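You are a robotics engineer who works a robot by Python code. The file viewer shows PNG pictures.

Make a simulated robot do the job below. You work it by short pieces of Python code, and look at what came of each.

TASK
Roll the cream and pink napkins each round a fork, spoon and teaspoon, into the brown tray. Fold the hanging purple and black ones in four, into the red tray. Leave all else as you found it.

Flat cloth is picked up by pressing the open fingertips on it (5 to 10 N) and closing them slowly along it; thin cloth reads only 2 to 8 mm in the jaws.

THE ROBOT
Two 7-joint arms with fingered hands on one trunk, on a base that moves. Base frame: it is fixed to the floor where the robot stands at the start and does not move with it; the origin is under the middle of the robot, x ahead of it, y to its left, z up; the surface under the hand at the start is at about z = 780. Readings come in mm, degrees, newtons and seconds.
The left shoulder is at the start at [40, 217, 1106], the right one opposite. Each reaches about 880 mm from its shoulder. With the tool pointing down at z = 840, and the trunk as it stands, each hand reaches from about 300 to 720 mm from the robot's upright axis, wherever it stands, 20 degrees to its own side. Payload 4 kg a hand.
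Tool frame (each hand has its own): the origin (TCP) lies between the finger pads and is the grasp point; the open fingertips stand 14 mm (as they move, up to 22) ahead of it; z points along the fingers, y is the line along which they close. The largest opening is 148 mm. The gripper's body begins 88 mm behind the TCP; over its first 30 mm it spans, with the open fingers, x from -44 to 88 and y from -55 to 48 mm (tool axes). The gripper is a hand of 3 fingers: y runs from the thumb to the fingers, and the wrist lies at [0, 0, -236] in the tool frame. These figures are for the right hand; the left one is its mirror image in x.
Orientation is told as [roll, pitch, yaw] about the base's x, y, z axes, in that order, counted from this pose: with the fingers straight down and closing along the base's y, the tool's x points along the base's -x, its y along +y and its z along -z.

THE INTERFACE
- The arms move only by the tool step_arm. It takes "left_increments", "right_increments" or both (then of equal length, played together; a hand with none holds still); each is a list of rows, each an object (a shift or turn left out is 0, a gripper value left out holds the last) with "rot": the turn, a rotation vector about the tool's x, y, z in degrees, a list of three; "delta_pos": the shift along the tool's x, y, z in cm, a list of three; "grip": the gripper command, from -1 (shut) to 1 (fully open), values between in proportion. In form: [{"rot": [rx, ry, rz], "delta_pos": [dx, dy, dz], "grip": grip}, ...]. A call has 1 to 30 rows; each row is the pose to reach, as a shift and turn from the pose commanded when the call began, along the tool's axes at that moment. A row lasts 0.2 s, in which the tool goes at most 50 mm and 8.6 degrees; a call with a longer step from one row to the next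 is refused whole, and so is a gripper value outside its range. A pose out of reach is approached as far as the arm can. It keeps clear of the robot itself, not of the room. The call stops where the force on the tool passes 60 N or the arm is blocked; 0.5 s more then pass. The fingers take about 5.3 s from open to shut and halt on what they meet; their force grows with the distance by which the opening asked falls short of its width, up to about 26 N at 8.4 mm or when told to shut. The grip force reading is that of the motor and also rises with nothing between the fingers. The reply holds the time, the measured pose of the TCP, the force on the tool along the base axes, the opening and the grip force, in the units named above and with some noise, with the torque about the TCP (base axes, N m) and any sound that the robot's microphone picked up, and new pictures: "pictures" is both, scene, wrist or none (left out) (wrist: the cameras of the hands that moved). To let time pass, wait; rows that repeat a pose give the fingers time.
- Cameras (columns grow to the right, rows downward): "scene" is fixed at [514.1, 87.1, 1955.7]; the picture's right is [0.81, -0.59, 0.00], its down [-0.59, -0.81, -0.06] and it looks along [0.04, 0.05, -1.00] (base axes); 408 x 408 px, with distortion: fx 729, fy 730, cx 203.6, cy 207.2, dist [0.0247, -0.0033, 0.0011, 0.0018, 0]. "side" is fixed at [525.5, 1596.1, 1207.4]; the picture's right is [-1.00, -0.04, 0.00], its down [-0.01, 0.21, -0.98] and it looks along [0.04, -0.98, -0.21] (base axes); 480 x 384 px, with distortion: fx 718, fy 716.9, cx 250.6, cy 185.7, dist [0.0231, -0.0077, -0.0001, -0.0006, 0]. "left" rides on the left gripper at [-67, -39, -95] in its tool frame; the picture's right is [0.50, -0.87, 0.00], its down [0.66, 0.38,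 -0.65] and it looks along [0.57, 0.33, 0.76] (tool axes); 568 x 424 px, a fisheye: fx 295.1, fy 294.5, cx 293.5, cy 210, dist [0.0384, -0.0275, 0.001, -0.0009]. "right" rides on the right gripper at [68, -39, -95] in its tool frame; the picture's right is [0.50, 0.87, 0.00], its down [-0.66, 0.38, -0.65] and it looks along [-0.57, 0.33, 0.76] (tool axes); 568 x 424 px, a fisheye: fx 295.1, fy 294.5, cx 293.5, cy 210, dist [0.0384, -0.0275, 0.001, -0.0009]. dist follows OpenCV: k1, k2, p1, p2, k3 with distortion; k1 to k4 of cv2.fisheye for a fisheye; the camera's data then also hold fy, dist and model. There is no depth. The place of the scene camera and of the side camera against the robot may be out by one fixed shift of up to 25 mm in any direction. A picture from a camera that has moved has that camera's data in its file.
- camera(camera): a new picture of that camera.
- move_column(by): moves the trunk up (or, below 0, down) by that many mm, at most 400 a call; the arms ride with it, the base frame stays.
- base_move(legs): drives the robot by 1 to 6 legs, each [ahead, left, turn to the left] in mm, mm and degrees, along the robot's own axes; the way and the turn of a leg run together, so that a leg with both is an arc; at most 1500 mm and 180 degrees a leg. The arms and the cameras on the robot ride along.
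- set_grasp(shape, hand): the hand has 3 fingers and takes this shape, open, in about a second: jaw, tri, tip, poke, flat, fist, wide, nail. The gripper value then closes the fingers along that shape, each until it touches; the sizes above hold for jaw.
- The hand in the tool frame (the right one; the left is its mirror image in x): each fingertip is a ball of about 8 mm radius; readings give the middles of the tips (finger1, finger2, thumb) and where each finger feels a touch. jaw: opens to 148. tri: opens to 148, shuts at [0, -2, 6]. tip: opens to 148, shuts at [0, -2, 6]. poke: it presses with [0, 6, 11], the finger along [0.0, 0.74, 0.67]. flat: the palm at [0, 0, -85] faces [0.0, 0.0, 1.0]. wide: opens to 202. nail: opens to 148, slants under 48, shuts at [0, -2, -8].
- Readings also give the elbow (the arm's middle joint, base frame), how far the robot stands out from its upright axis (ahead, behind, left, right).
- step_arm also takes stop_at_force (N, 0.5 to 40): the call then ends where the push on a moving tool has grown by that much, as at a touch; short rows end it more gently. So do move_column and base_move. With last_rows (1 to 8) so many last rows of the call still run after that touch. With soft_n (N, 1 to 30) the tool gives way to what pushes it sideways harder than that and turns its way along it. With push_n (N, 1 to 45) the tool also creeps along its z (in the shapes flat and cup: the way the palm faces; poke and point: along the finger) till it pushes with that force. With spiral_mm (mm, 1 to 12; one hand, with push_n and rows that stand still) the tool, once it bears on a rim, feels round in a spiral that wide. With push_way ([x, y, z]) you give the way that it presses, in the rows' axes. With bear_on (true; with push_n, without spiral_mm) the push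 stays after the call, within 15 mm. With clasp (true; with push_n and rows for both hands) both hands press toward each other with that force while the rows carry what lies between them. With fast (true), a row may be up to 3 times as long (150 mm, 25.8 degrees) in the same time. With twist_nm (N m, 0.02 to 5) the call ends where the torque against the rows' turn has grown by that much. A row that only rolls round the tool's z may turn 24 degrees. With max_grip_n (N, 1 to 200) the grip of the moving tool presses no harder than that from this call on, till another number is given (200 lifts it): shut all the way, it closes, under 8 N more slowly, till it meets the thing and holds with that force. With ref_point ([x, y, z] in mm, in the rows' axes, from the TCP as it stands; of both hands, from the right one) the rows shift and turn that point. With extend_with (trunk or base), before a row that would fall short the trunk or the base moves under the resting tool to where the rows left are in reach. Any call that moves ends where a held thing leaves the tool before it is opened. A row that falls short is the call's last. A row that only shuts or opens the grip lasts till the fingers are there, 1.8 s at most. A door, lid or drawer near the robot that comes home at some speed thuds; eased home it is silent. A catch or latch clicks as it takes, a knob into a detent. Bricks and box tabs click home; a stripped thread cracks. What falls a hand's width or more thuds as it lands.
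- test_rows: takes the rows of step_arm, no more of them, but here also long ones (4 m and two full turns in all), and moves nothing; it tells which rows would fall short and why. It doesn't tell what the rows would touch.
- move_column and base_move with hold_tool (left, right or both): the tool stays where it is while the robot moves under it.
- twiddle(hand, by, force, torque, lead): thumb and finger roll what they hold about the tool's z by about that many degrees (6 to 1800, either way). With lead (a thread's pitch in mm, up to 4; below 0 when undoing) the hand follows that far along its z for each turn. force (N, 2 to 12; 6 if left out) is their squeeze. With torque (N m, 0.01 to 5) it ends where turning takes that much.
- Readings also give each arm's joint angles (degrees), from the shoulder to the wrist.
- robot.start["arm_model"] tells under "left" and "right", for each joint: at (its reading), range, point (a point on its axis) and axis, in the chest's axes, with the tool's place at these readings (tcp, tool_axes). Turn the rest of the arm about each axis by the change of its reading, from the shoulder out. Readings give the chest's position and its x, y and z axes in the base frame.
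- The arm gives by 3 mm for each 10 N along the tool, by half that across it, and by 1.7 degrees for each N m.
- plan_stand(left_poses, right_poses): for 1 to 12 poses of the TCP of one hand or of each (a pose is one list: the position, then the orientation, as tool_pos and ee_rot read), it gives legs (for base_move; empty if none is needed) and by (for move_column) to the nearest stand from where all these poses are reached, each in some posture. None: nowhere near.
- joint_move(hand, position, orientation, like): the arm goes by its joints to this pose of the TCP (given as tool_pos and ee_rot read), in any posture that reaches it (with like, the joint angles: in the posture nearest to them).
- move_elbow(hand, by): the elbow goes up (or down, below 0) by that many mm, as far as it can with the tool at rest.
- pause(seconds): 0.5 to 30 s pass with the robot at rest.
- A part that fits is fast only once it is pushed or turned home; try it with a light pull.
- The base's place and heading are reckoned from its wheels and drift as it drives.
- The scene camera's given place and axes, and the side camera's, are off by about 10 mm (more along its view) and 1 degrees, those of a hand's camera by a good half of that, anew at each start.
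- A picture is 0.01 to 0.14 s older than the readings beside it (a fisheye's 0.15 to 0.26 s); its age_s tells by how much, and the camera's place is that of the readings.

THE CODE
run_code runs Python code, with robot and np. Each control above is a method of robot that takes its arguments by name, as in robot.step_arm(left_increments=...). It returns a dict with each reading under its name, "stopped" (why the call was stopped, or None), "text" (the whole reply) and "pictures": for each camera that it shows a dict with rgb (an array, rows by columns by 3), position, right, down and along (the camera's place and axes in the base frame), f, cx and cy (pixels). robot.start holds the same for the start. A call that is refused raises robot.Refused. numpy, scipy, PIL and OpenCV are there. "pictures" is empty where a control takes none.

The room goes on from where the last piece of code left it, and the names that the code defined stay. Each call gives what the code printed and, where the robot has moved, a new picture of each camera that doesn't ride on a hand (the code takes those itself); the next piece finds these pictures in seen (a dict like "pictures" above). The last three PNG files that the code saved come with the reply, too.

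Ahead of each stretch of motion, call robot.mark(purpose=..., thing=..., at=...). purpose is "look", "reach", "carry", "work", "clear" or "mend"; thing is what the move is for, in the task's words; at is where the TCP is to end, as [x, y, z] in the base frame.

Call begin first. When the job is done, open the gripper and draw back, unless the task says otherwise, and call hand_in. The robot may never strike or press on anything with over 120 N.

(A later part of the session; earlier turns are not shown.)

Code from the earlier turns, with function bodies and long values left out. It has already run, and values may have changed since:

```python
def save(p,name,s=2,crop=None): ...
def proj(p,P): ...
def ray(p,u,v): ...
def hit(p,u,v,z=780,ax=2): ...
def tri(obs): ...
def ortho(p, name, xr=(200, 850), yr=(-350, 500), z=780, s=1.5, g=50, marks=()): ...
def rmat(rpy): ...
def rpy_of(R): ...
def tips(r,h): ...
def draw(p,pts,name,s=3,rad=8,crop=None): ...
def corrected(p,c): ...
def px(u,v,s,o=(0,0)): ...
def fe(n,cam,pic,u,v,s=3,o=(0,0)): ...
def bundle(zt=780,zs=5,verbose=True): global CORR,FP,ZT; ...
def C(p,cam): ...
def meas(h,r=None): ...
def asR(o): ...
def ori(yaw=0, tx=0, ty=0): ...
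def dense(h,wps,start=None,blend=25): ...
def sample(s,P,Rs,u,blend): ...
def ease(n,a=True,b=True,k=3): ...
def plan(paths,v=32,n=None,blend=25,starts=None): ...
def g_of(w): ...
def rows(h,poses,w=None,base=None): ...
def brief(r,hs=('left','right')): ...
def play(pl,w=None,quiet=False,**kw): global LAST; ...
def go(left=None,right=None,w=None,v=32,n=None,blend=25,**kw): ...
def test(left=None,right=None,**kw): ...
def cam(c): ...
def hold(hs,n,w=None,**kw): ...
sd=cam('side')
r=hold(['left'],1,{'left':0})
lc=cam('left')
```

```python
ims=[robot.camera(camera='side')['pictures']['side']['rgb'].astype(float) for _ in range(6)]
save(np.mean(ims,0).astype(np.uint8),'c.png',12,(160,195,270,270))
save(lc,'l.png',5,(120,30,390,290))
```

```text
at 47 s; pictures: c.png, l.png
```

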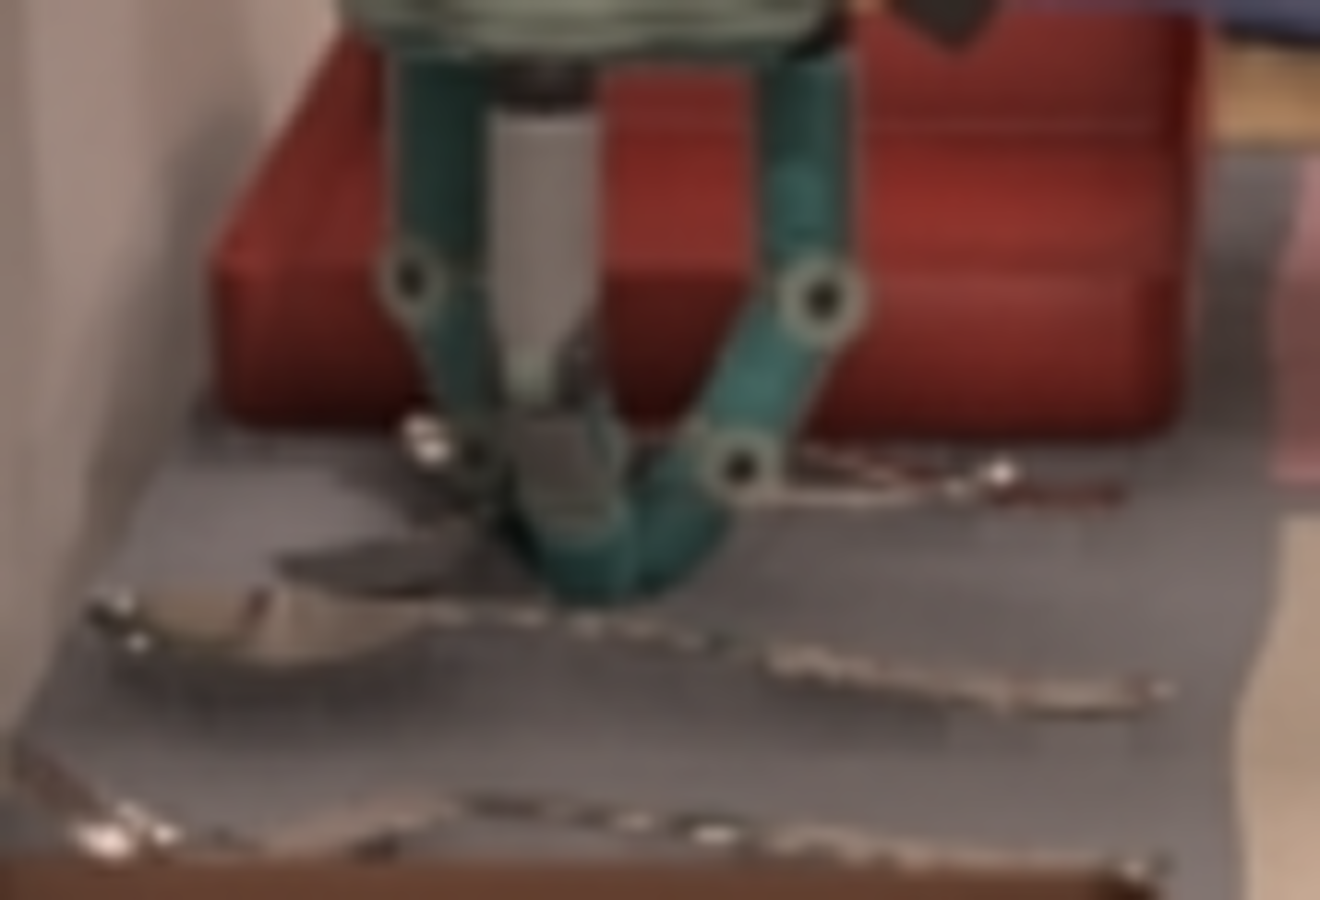

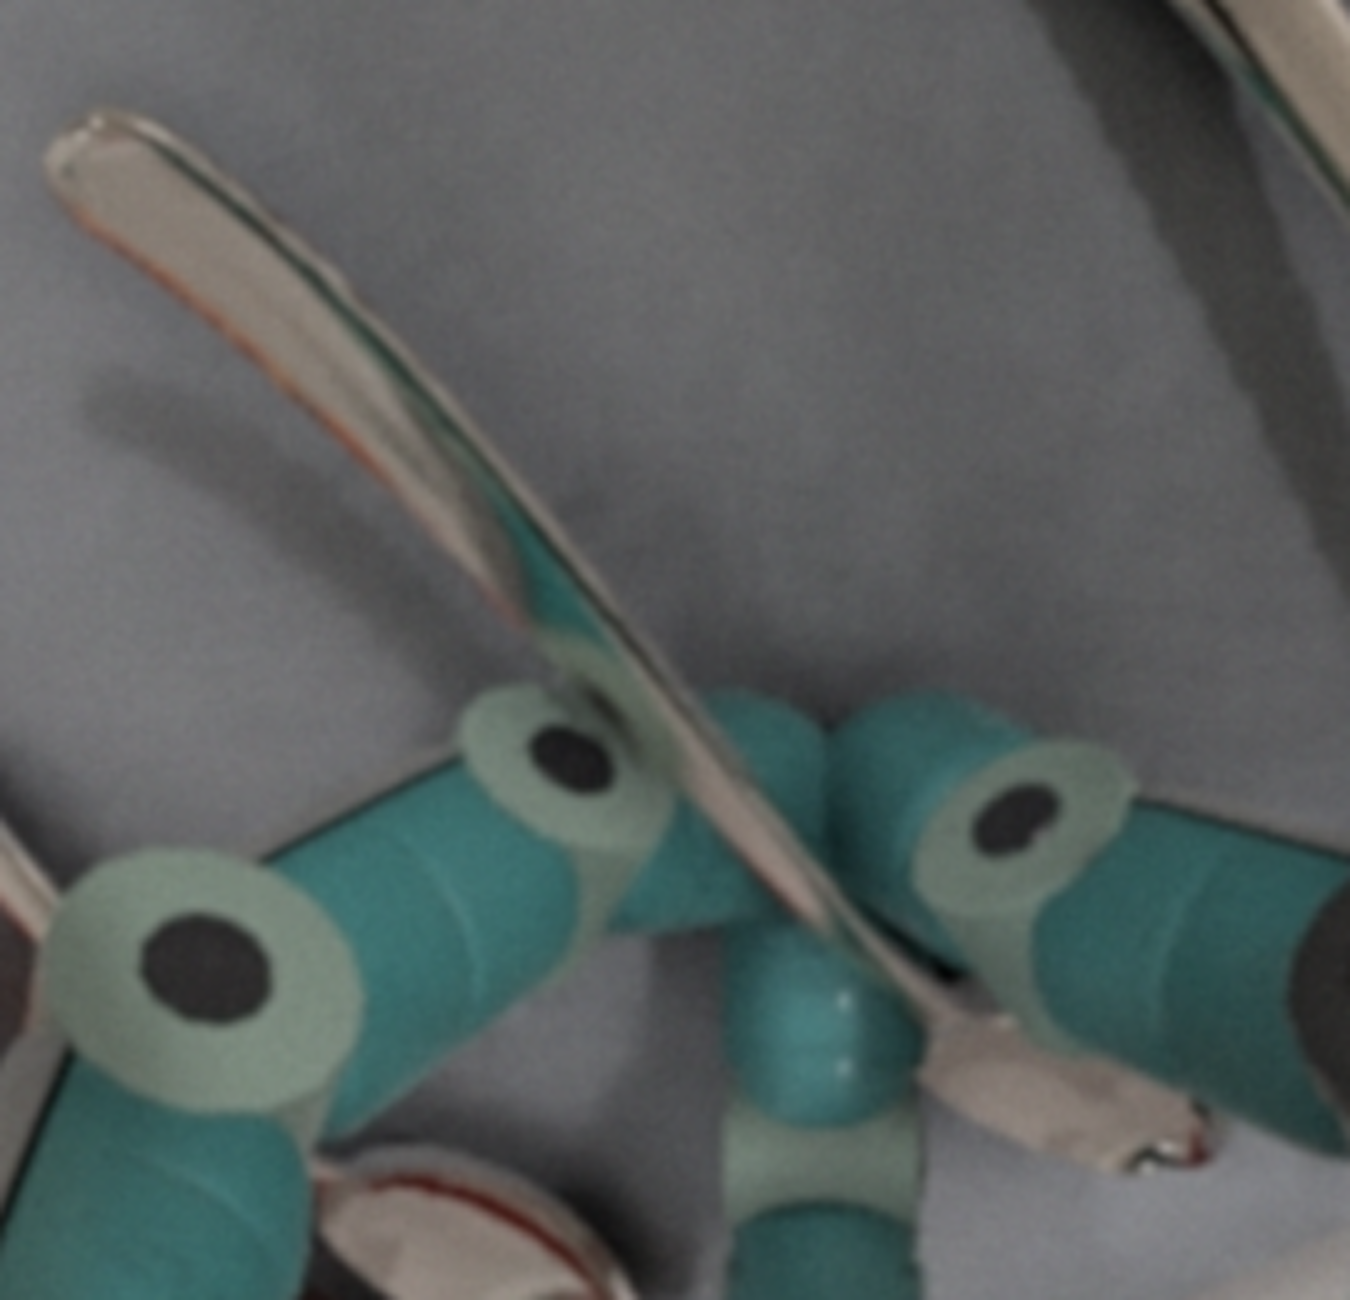

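```python
robot.mark(purpose='carry',thing='teaspoon',at=[425,200,800])
r=go(left=[([654,100,811],ori(171))],v=4)
lc=cam('left');save(lc,'l.png',2)
sd=cam('side');save(sd,'c.png',12,(160,195,270,270))
```

```text
t 48.7 stopped: None
  left [654.3, 99.9, 810.9] [-0.1, -0.1, 171.0] F [-0.2, -0.1, -0.5] w 0.0 gf 10.3
  | left joints allow a turn about the tool's z of: [250.0, -100.0]
at 49 s; pictures: scene, side, l.png, c.png
```

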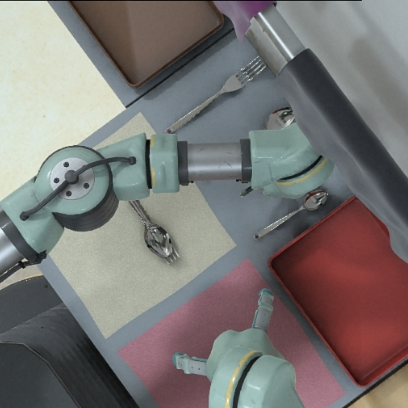

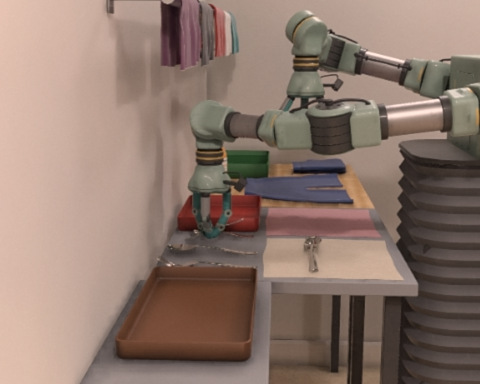

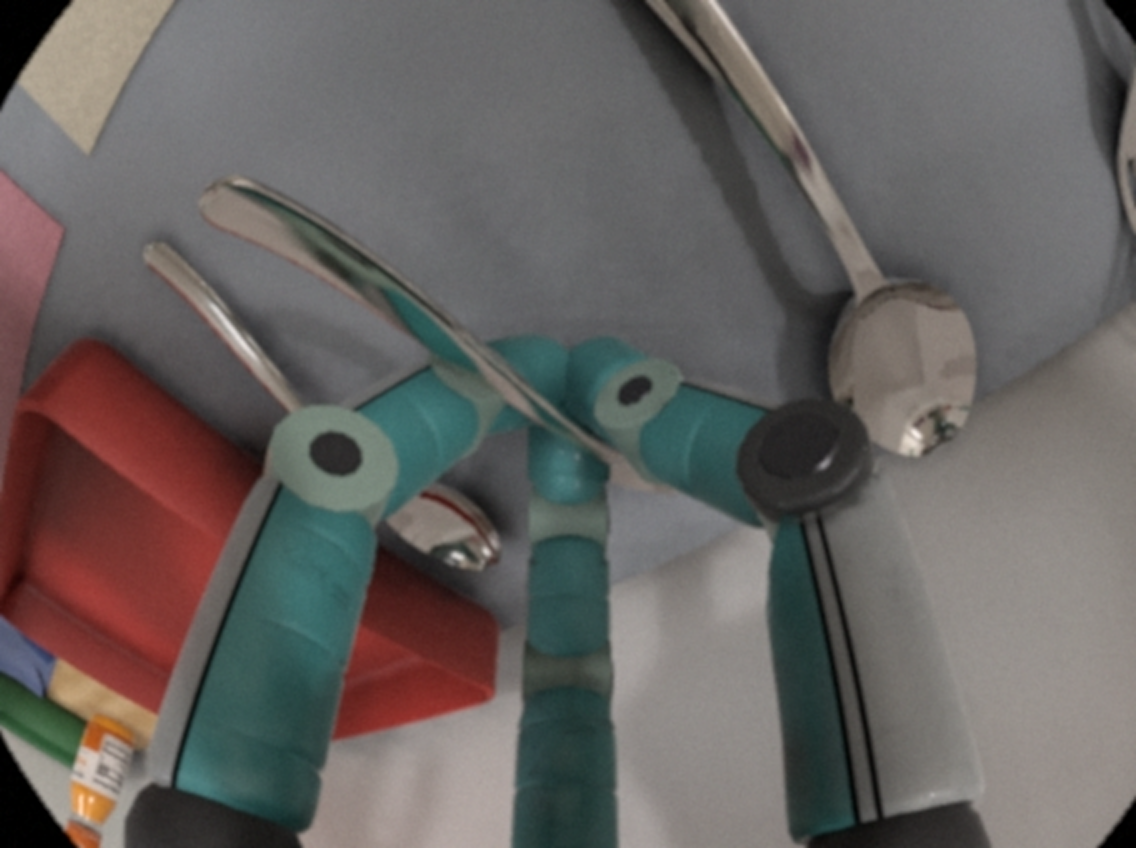

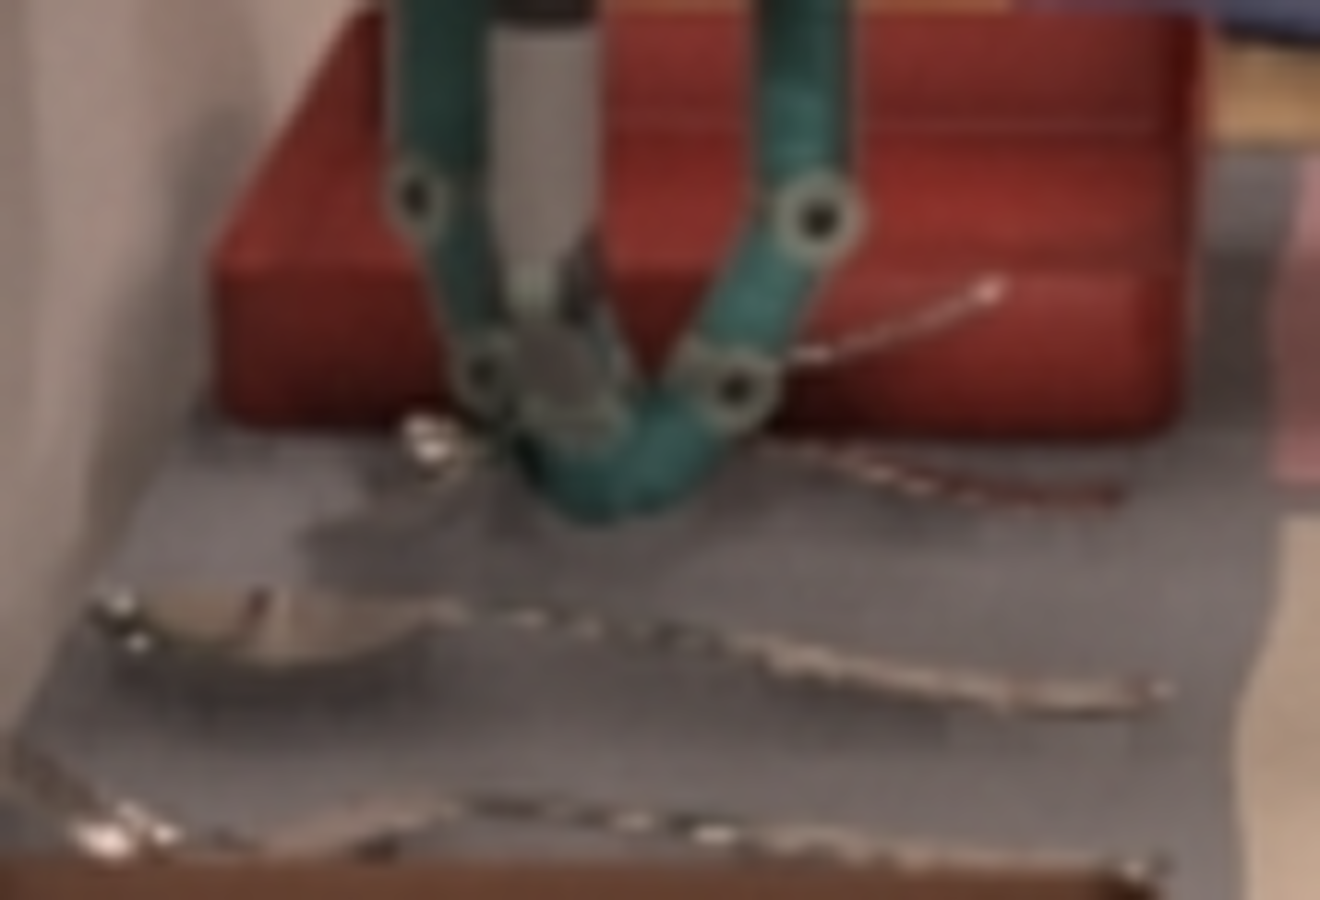

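```python
robot.mark(purpose='mend',thing='teaspoon',at=[650,100,797.5])
r=go(left=[([651,100,797.5],ori(171))],v=5)
r=hold(['left'],1,{'left':52})
lc=cam('left');save(lc,'l.png',2)
ortho(lc,'o1.png',xr=(560,740),yr=(10,170),s=5,g=10,z=792,marks=tips(r,'left'))
sd=cam('side');save(sd,'c.png',12,(160,195,270,270))
```

```text
t 50.1 stopped: None
  left [652.0, 99.9, 798.0] [-0.1, -0.1, 171.0] F [-0.1, 0.0, -0.1] w 0.0 gf 9.8
  | left joints allow a turn about the tool's z of: [260.0, -100.0]
t 51.1 stopped: None
  left [652.0, 100.1, 797.8] [-0.1, -0.1, 171.0] F [0.0, 0.3, 0.1] w 53.0 gf 0.0
  | left joints allow a turn about the tool's z of: [260.0, -100.0]
at 51 s; pictures: scene, side, l.png, o1.png, c.png
```

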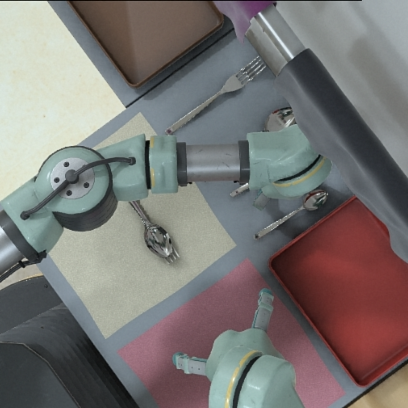

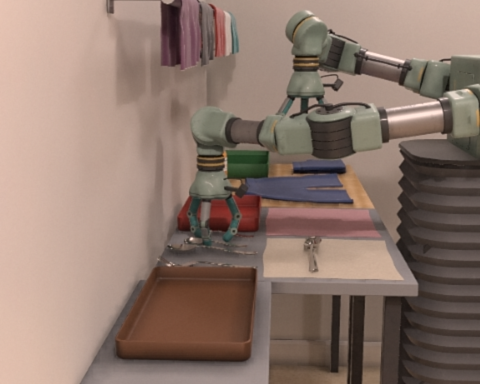

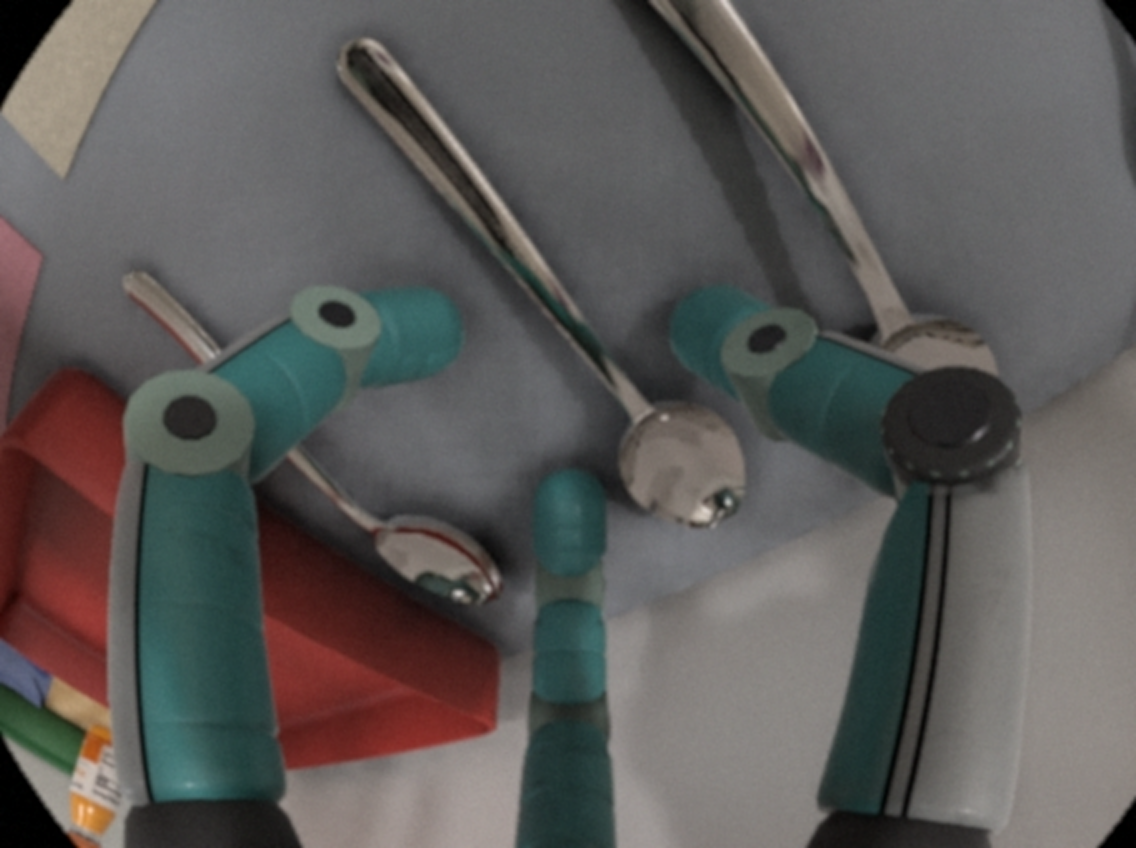

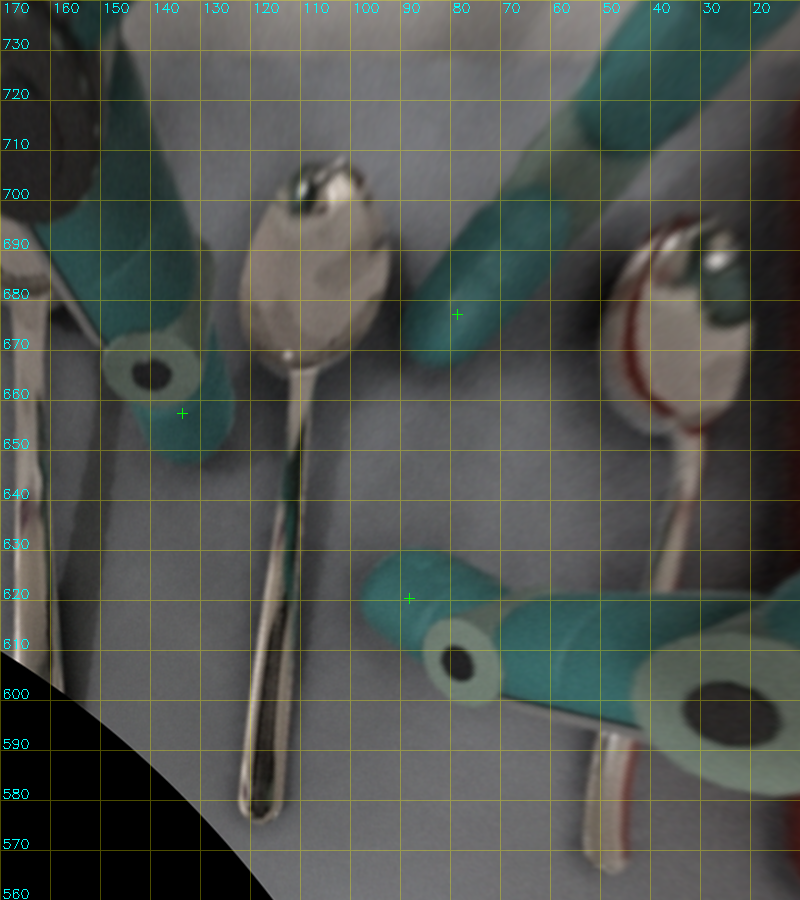

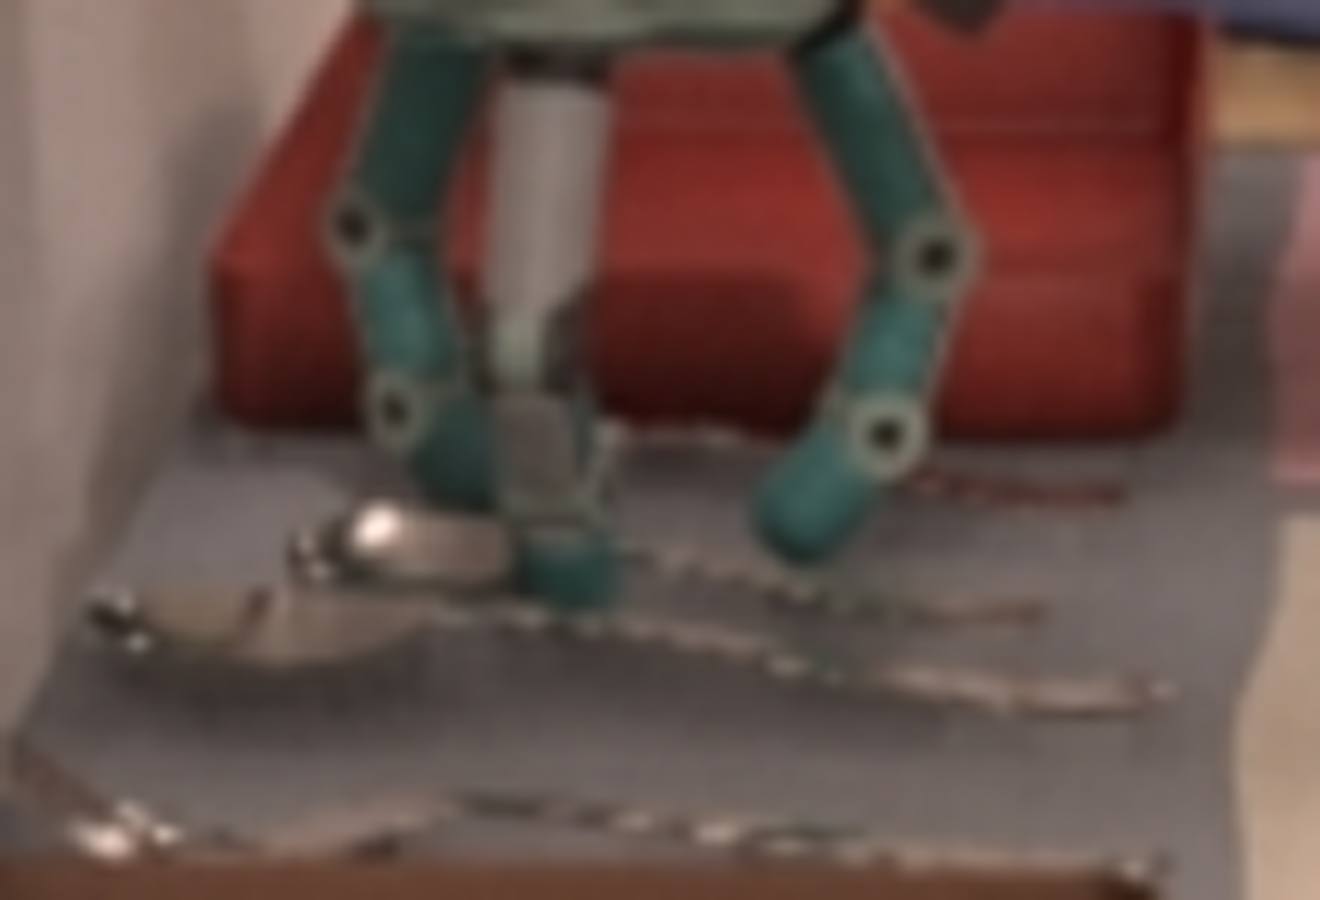

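```python
r=go(left=[([675,100.5,797],ori(173)),([686,102.5,797],ori(174))],w={'left':[52,52,52,50,48,46,44]},n=7,blend=8)
lc=cam('left');save(lc,'l0.png',2)
r=go(left=[([686,104,797],ori(174))],w={'left':0},n=5,max_grip_n=7)
print(r['left_fingertips'])
lc=cam('left');save(lc,'l.png',2)
```

```text
SHORT left [-9.2 -3.1 -0.8]
t 53.0 stopped: None
  left [676.8, 99.4, 796.2] [0.0, -0.1, 172.9] F [-0.3, -0.3, 0.4] w 46.8 gf 0.1
  | left hand out of reach, approached as far as the arm can: row 5 (row 5: the arm is stretched; short by 6.0 mm and 1.0 degrees)
  | left joints allow a turn about the tool's z of: [240.0, -100.0]
SHORT left [-8.3 -2.2  0.2]
t 54.4 stopped: None
  left [677.7, 101.8, 797.2] [-0.1, 0.0, 173.5] F [-0.9, -0.6, -0.1] w 26.0 gf 0.0
  | left hand out of reach, approached as far as the arm can: row 3 (row 3: the arm is stretched; short by 5.0 mm and 0.0 degrees)
  | left joints allow a turn about the tool's z of: [240.0, -100.0]
[[-10.0, 5.9, 6.5], [22.5, 13.2, 5.0], [-0.2, -22.9, 5.6]]
at 54 s; pictures: scene, side, l0.png, l.png
```

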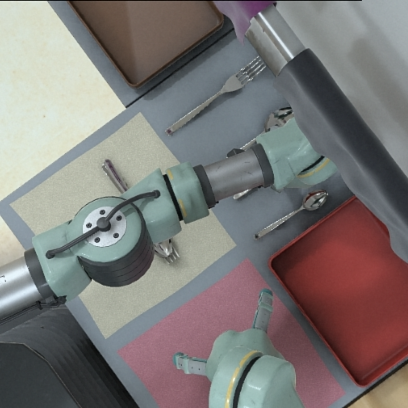

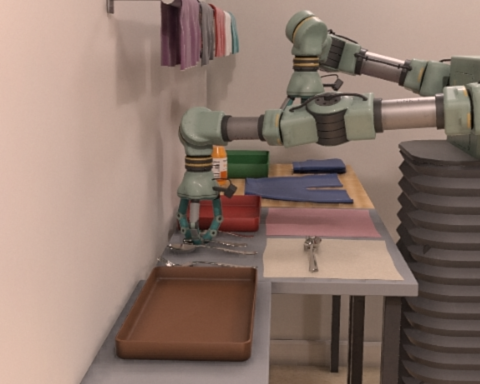

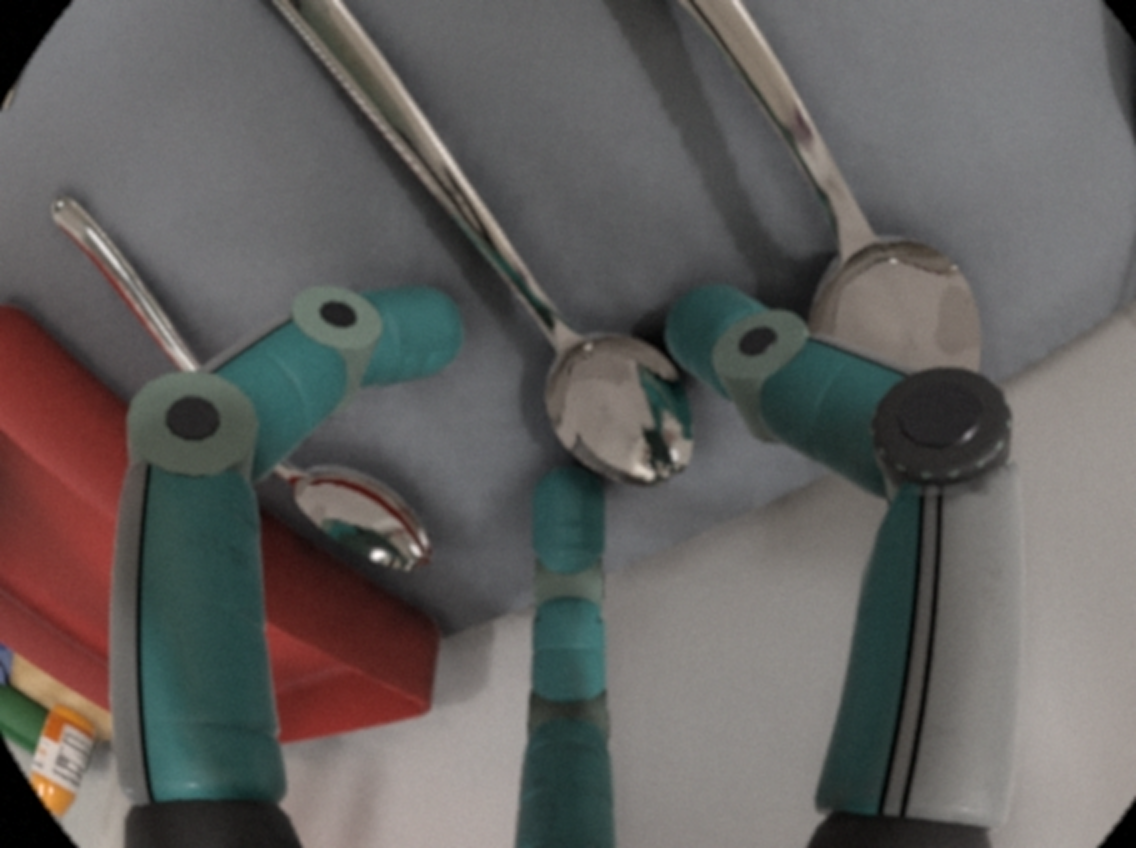

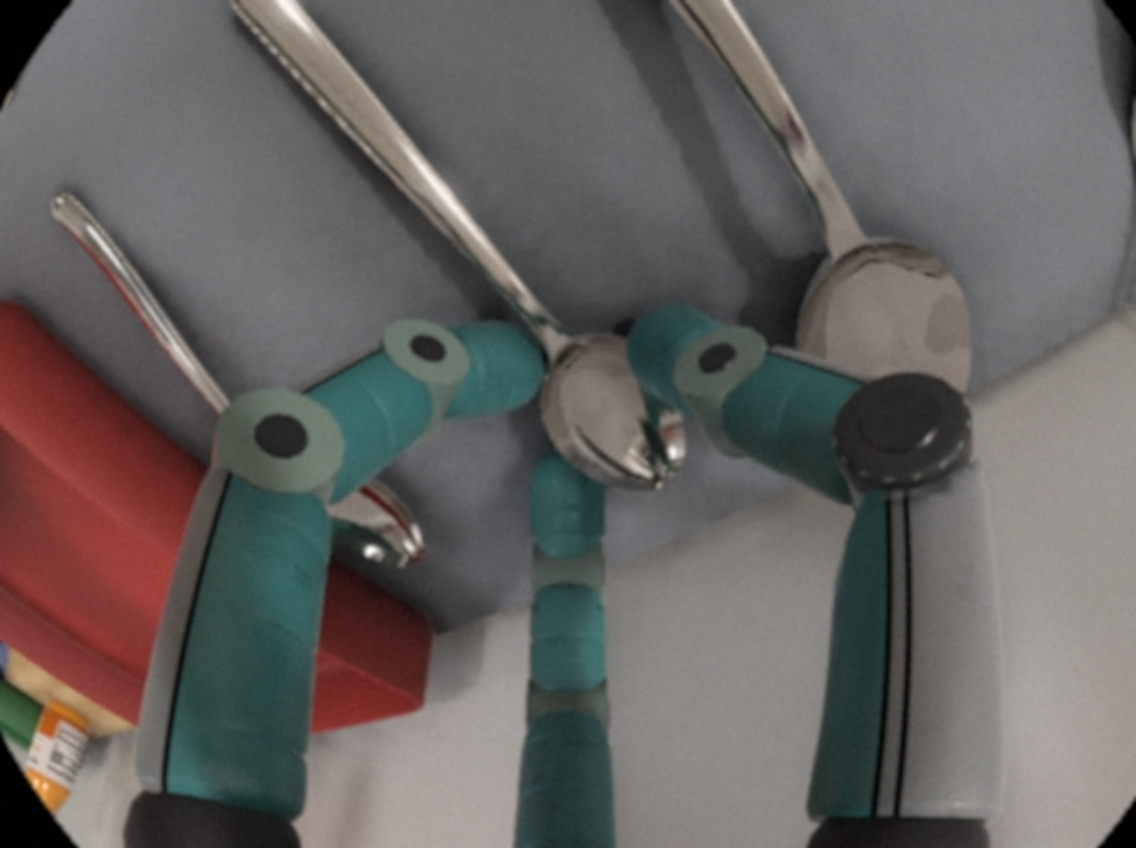

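```python
r=hold(['left'],1,{'left':0})
print(r['left_fingertips'])
lc=cam('left');save(lc,'l.png',2)
```

```text
t 55.5 stopped: None
  left [677.7, 101.8, 797.5] [-0.1, 0.0, 173.5] F [-0.6, -0.7, 0.5] w 20.5 gf 3.6
  | left_touch: [[0.0, -5.2, 3.1], -, [-2.4, -15.2, 10.2]]
  | left joints allow a turn about the tool's z of: [240.0, -100.0]
[[-3.0, 2.0, 4.4], [17.2, 9.4, 3.6], [1.1, -19.0, 5.2]]
at 55 s; pictures: scene, side, l.png
```

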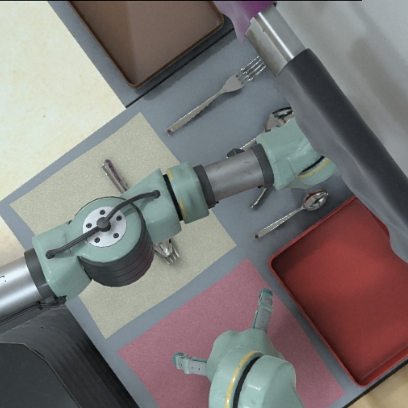

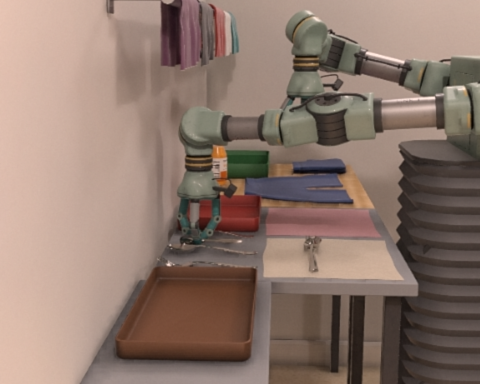

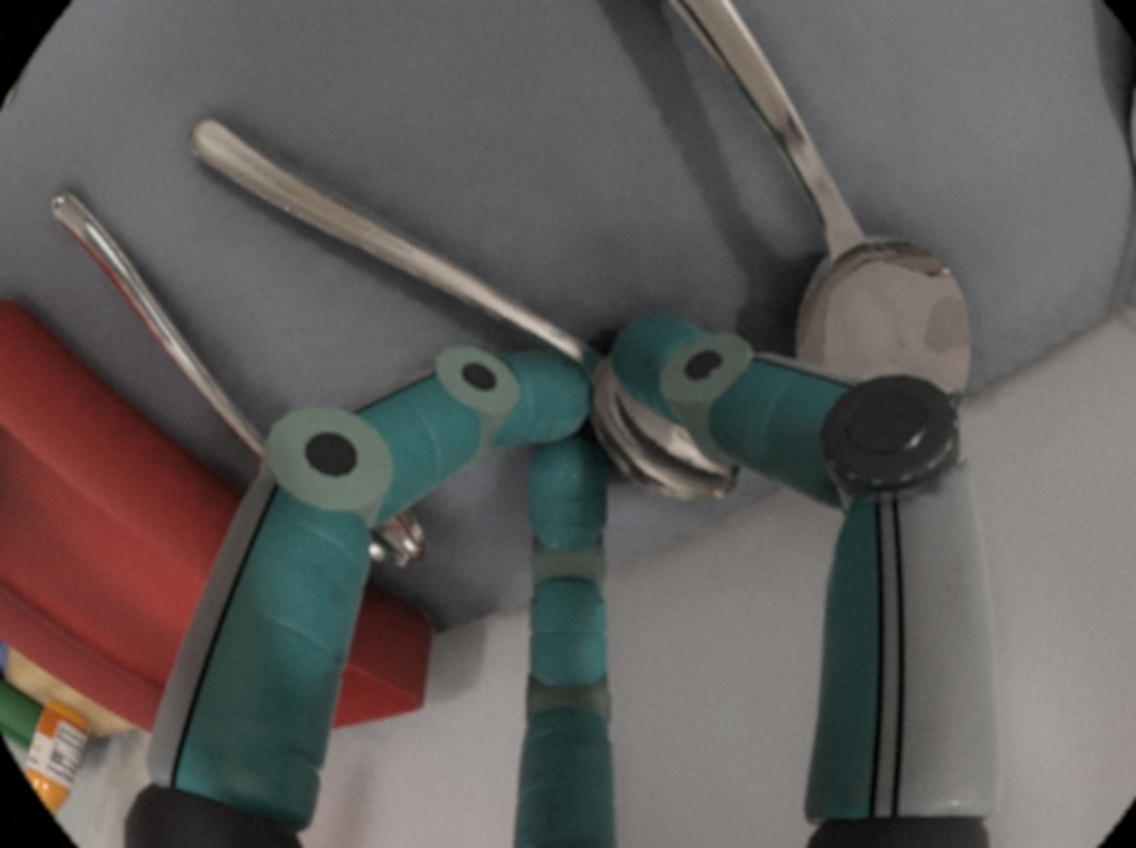

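```python
r=robot.pause(seconds=1.0);LAST=r;brief(r,['left'])
print(r['left_fingertips'])
lc=cam('left');save(lc,'l.png',4,(80,40,420,300))
sd=cam('side');save(sd,'c.png',12,(160,195,270,270))
```

```text
t 56.5 stopped: None
  left [677.6, 101.8, 797.2] [-0.1, 0.0, 173.5] F [-0.8, -0.6, 0.3] w 16.4 gf 4.6
  | left_touch: [[1.0, -4.4, 2.8], -, [-0.9, -11.2, 7.2]]
[[0.0, 2.0, 3.1], [13.7, 8.3, 4.6], [0.4, -16.2, 5.0]]
at 56 s; pictures: scene, side, l.png, c.png
```

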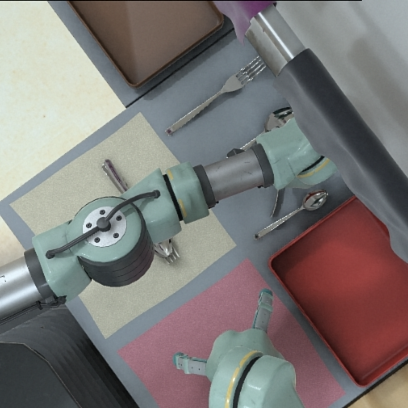

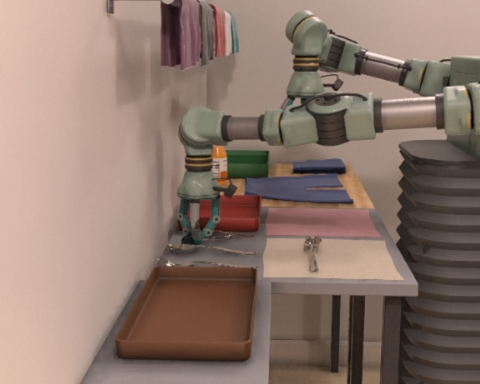

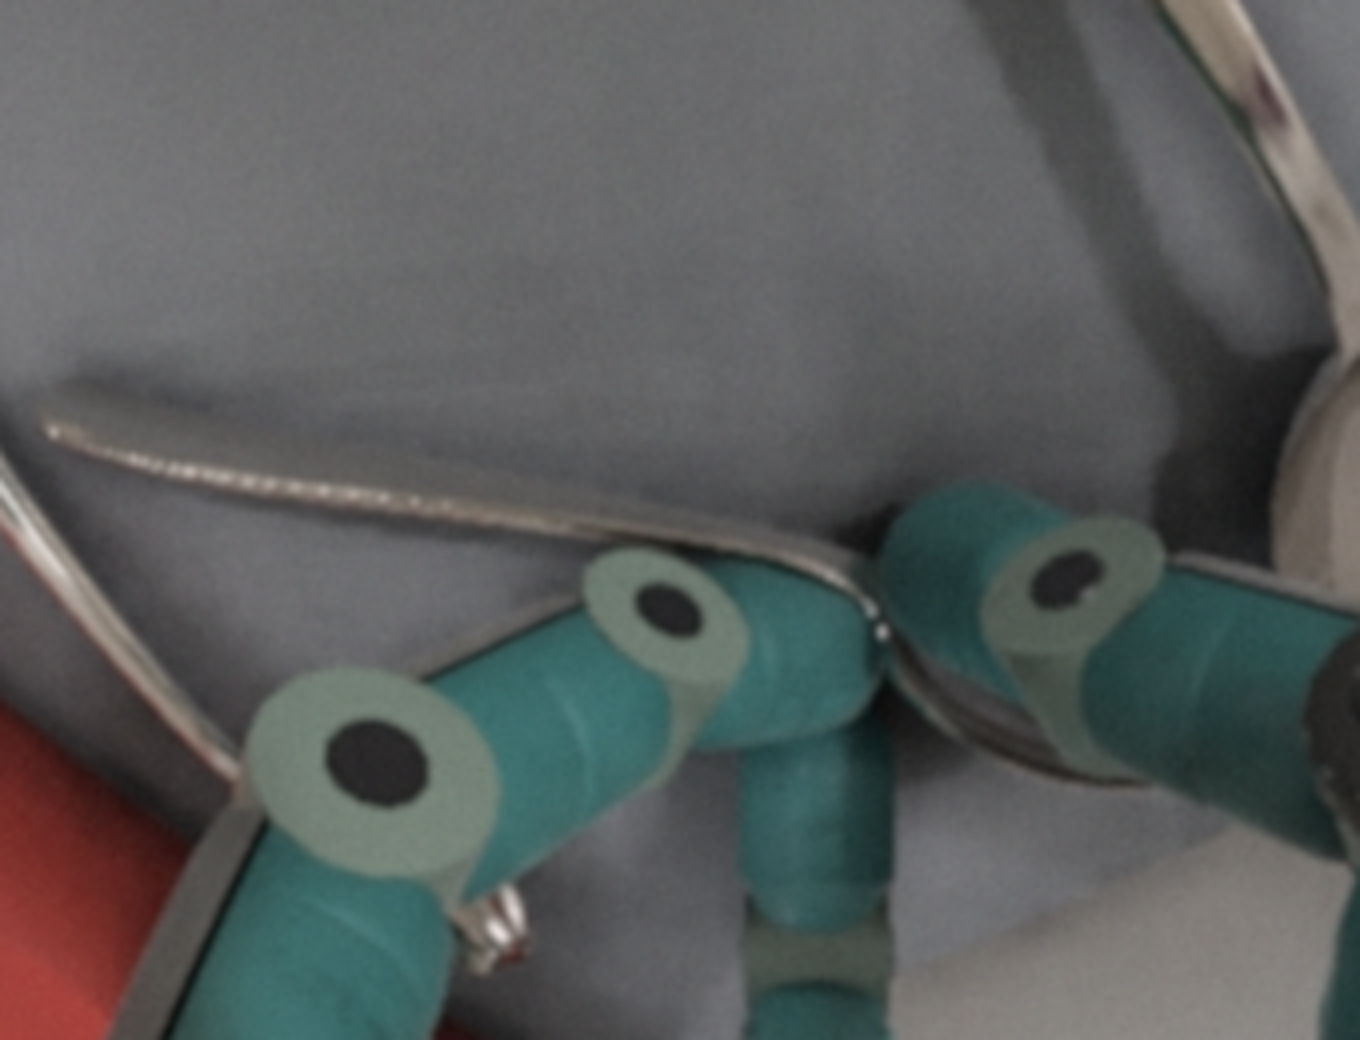

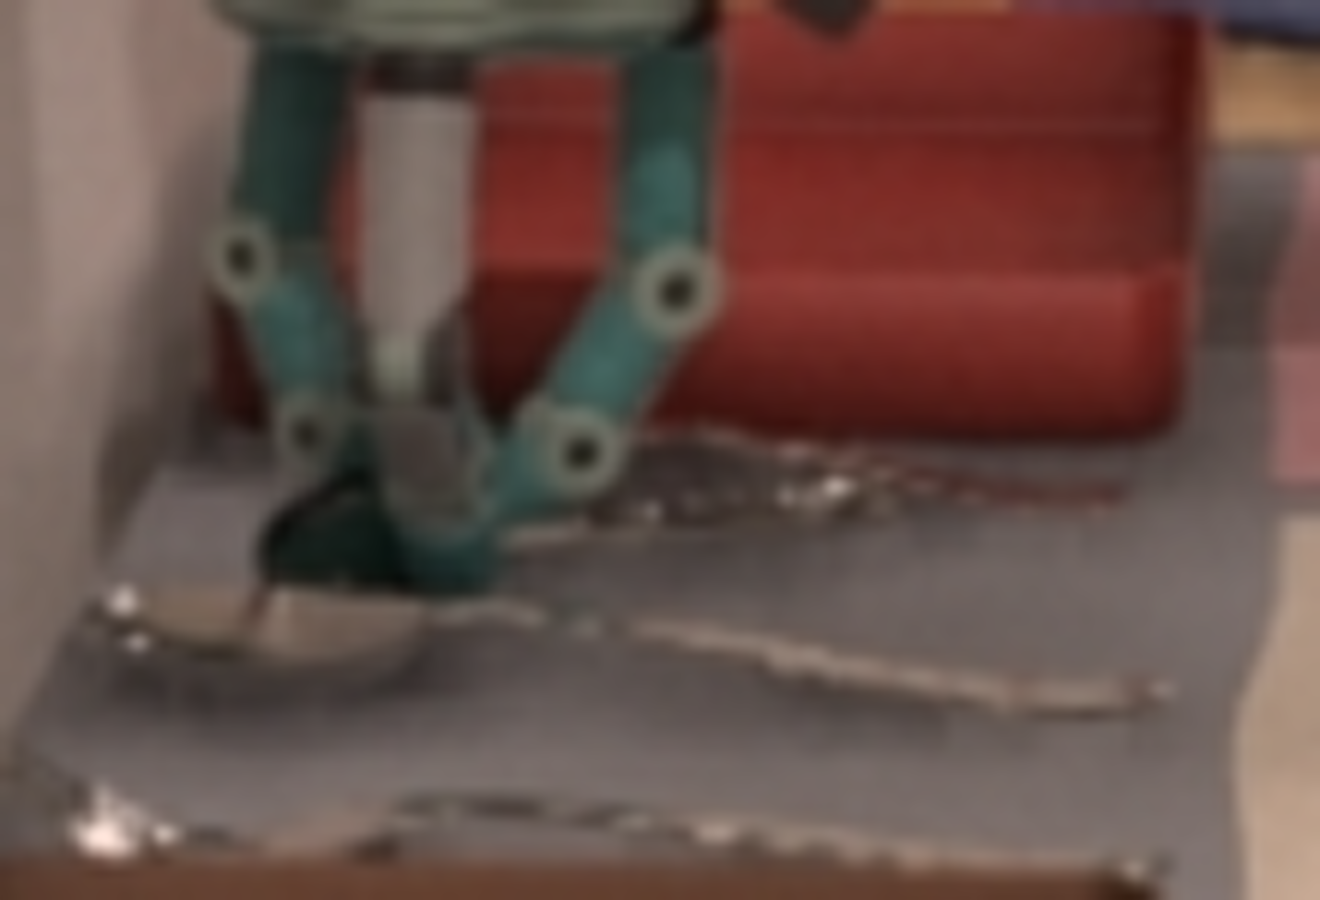

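```python
robot.mark(purpose='carry',thing='teaspoon',at=[425,180,800])
r=go(left=[([674,102,805],ori(173.5)),([665,104,818],ori(173.5))],w={'left':0},v=4,max_grip_n=10)
print(r['left_fingertips'])
lc=cam('left');save(lc,'l.png',2)
sd=cam('side');save(sd,'c.png',12,(160,195,270,270))
sc=cam('scene');ortho(sc,'o2.png',xr=(540,740),yr=(0,200),s=5,g=10,z=810)
```

```text
t 58.8 stopped: None
  left [663.0, 105.2, 817.9] [-0.1, -0.1, 173.5] F [-0.1, -0.2, -0.3] w 10.9 gf 10.2
  | left_touch: [-, -, [1.1, -8.4, 4.3]]
  | left joints allow a turn about the tool's z of: [250.0, -100.0]
[[2.7, 0.7, 3.0], [12.5, 5.8, 2.8], [0.1, -13.2, 4.7]]
at 59 s; pictures: scene, side, l.png, c.png, o2.png
```

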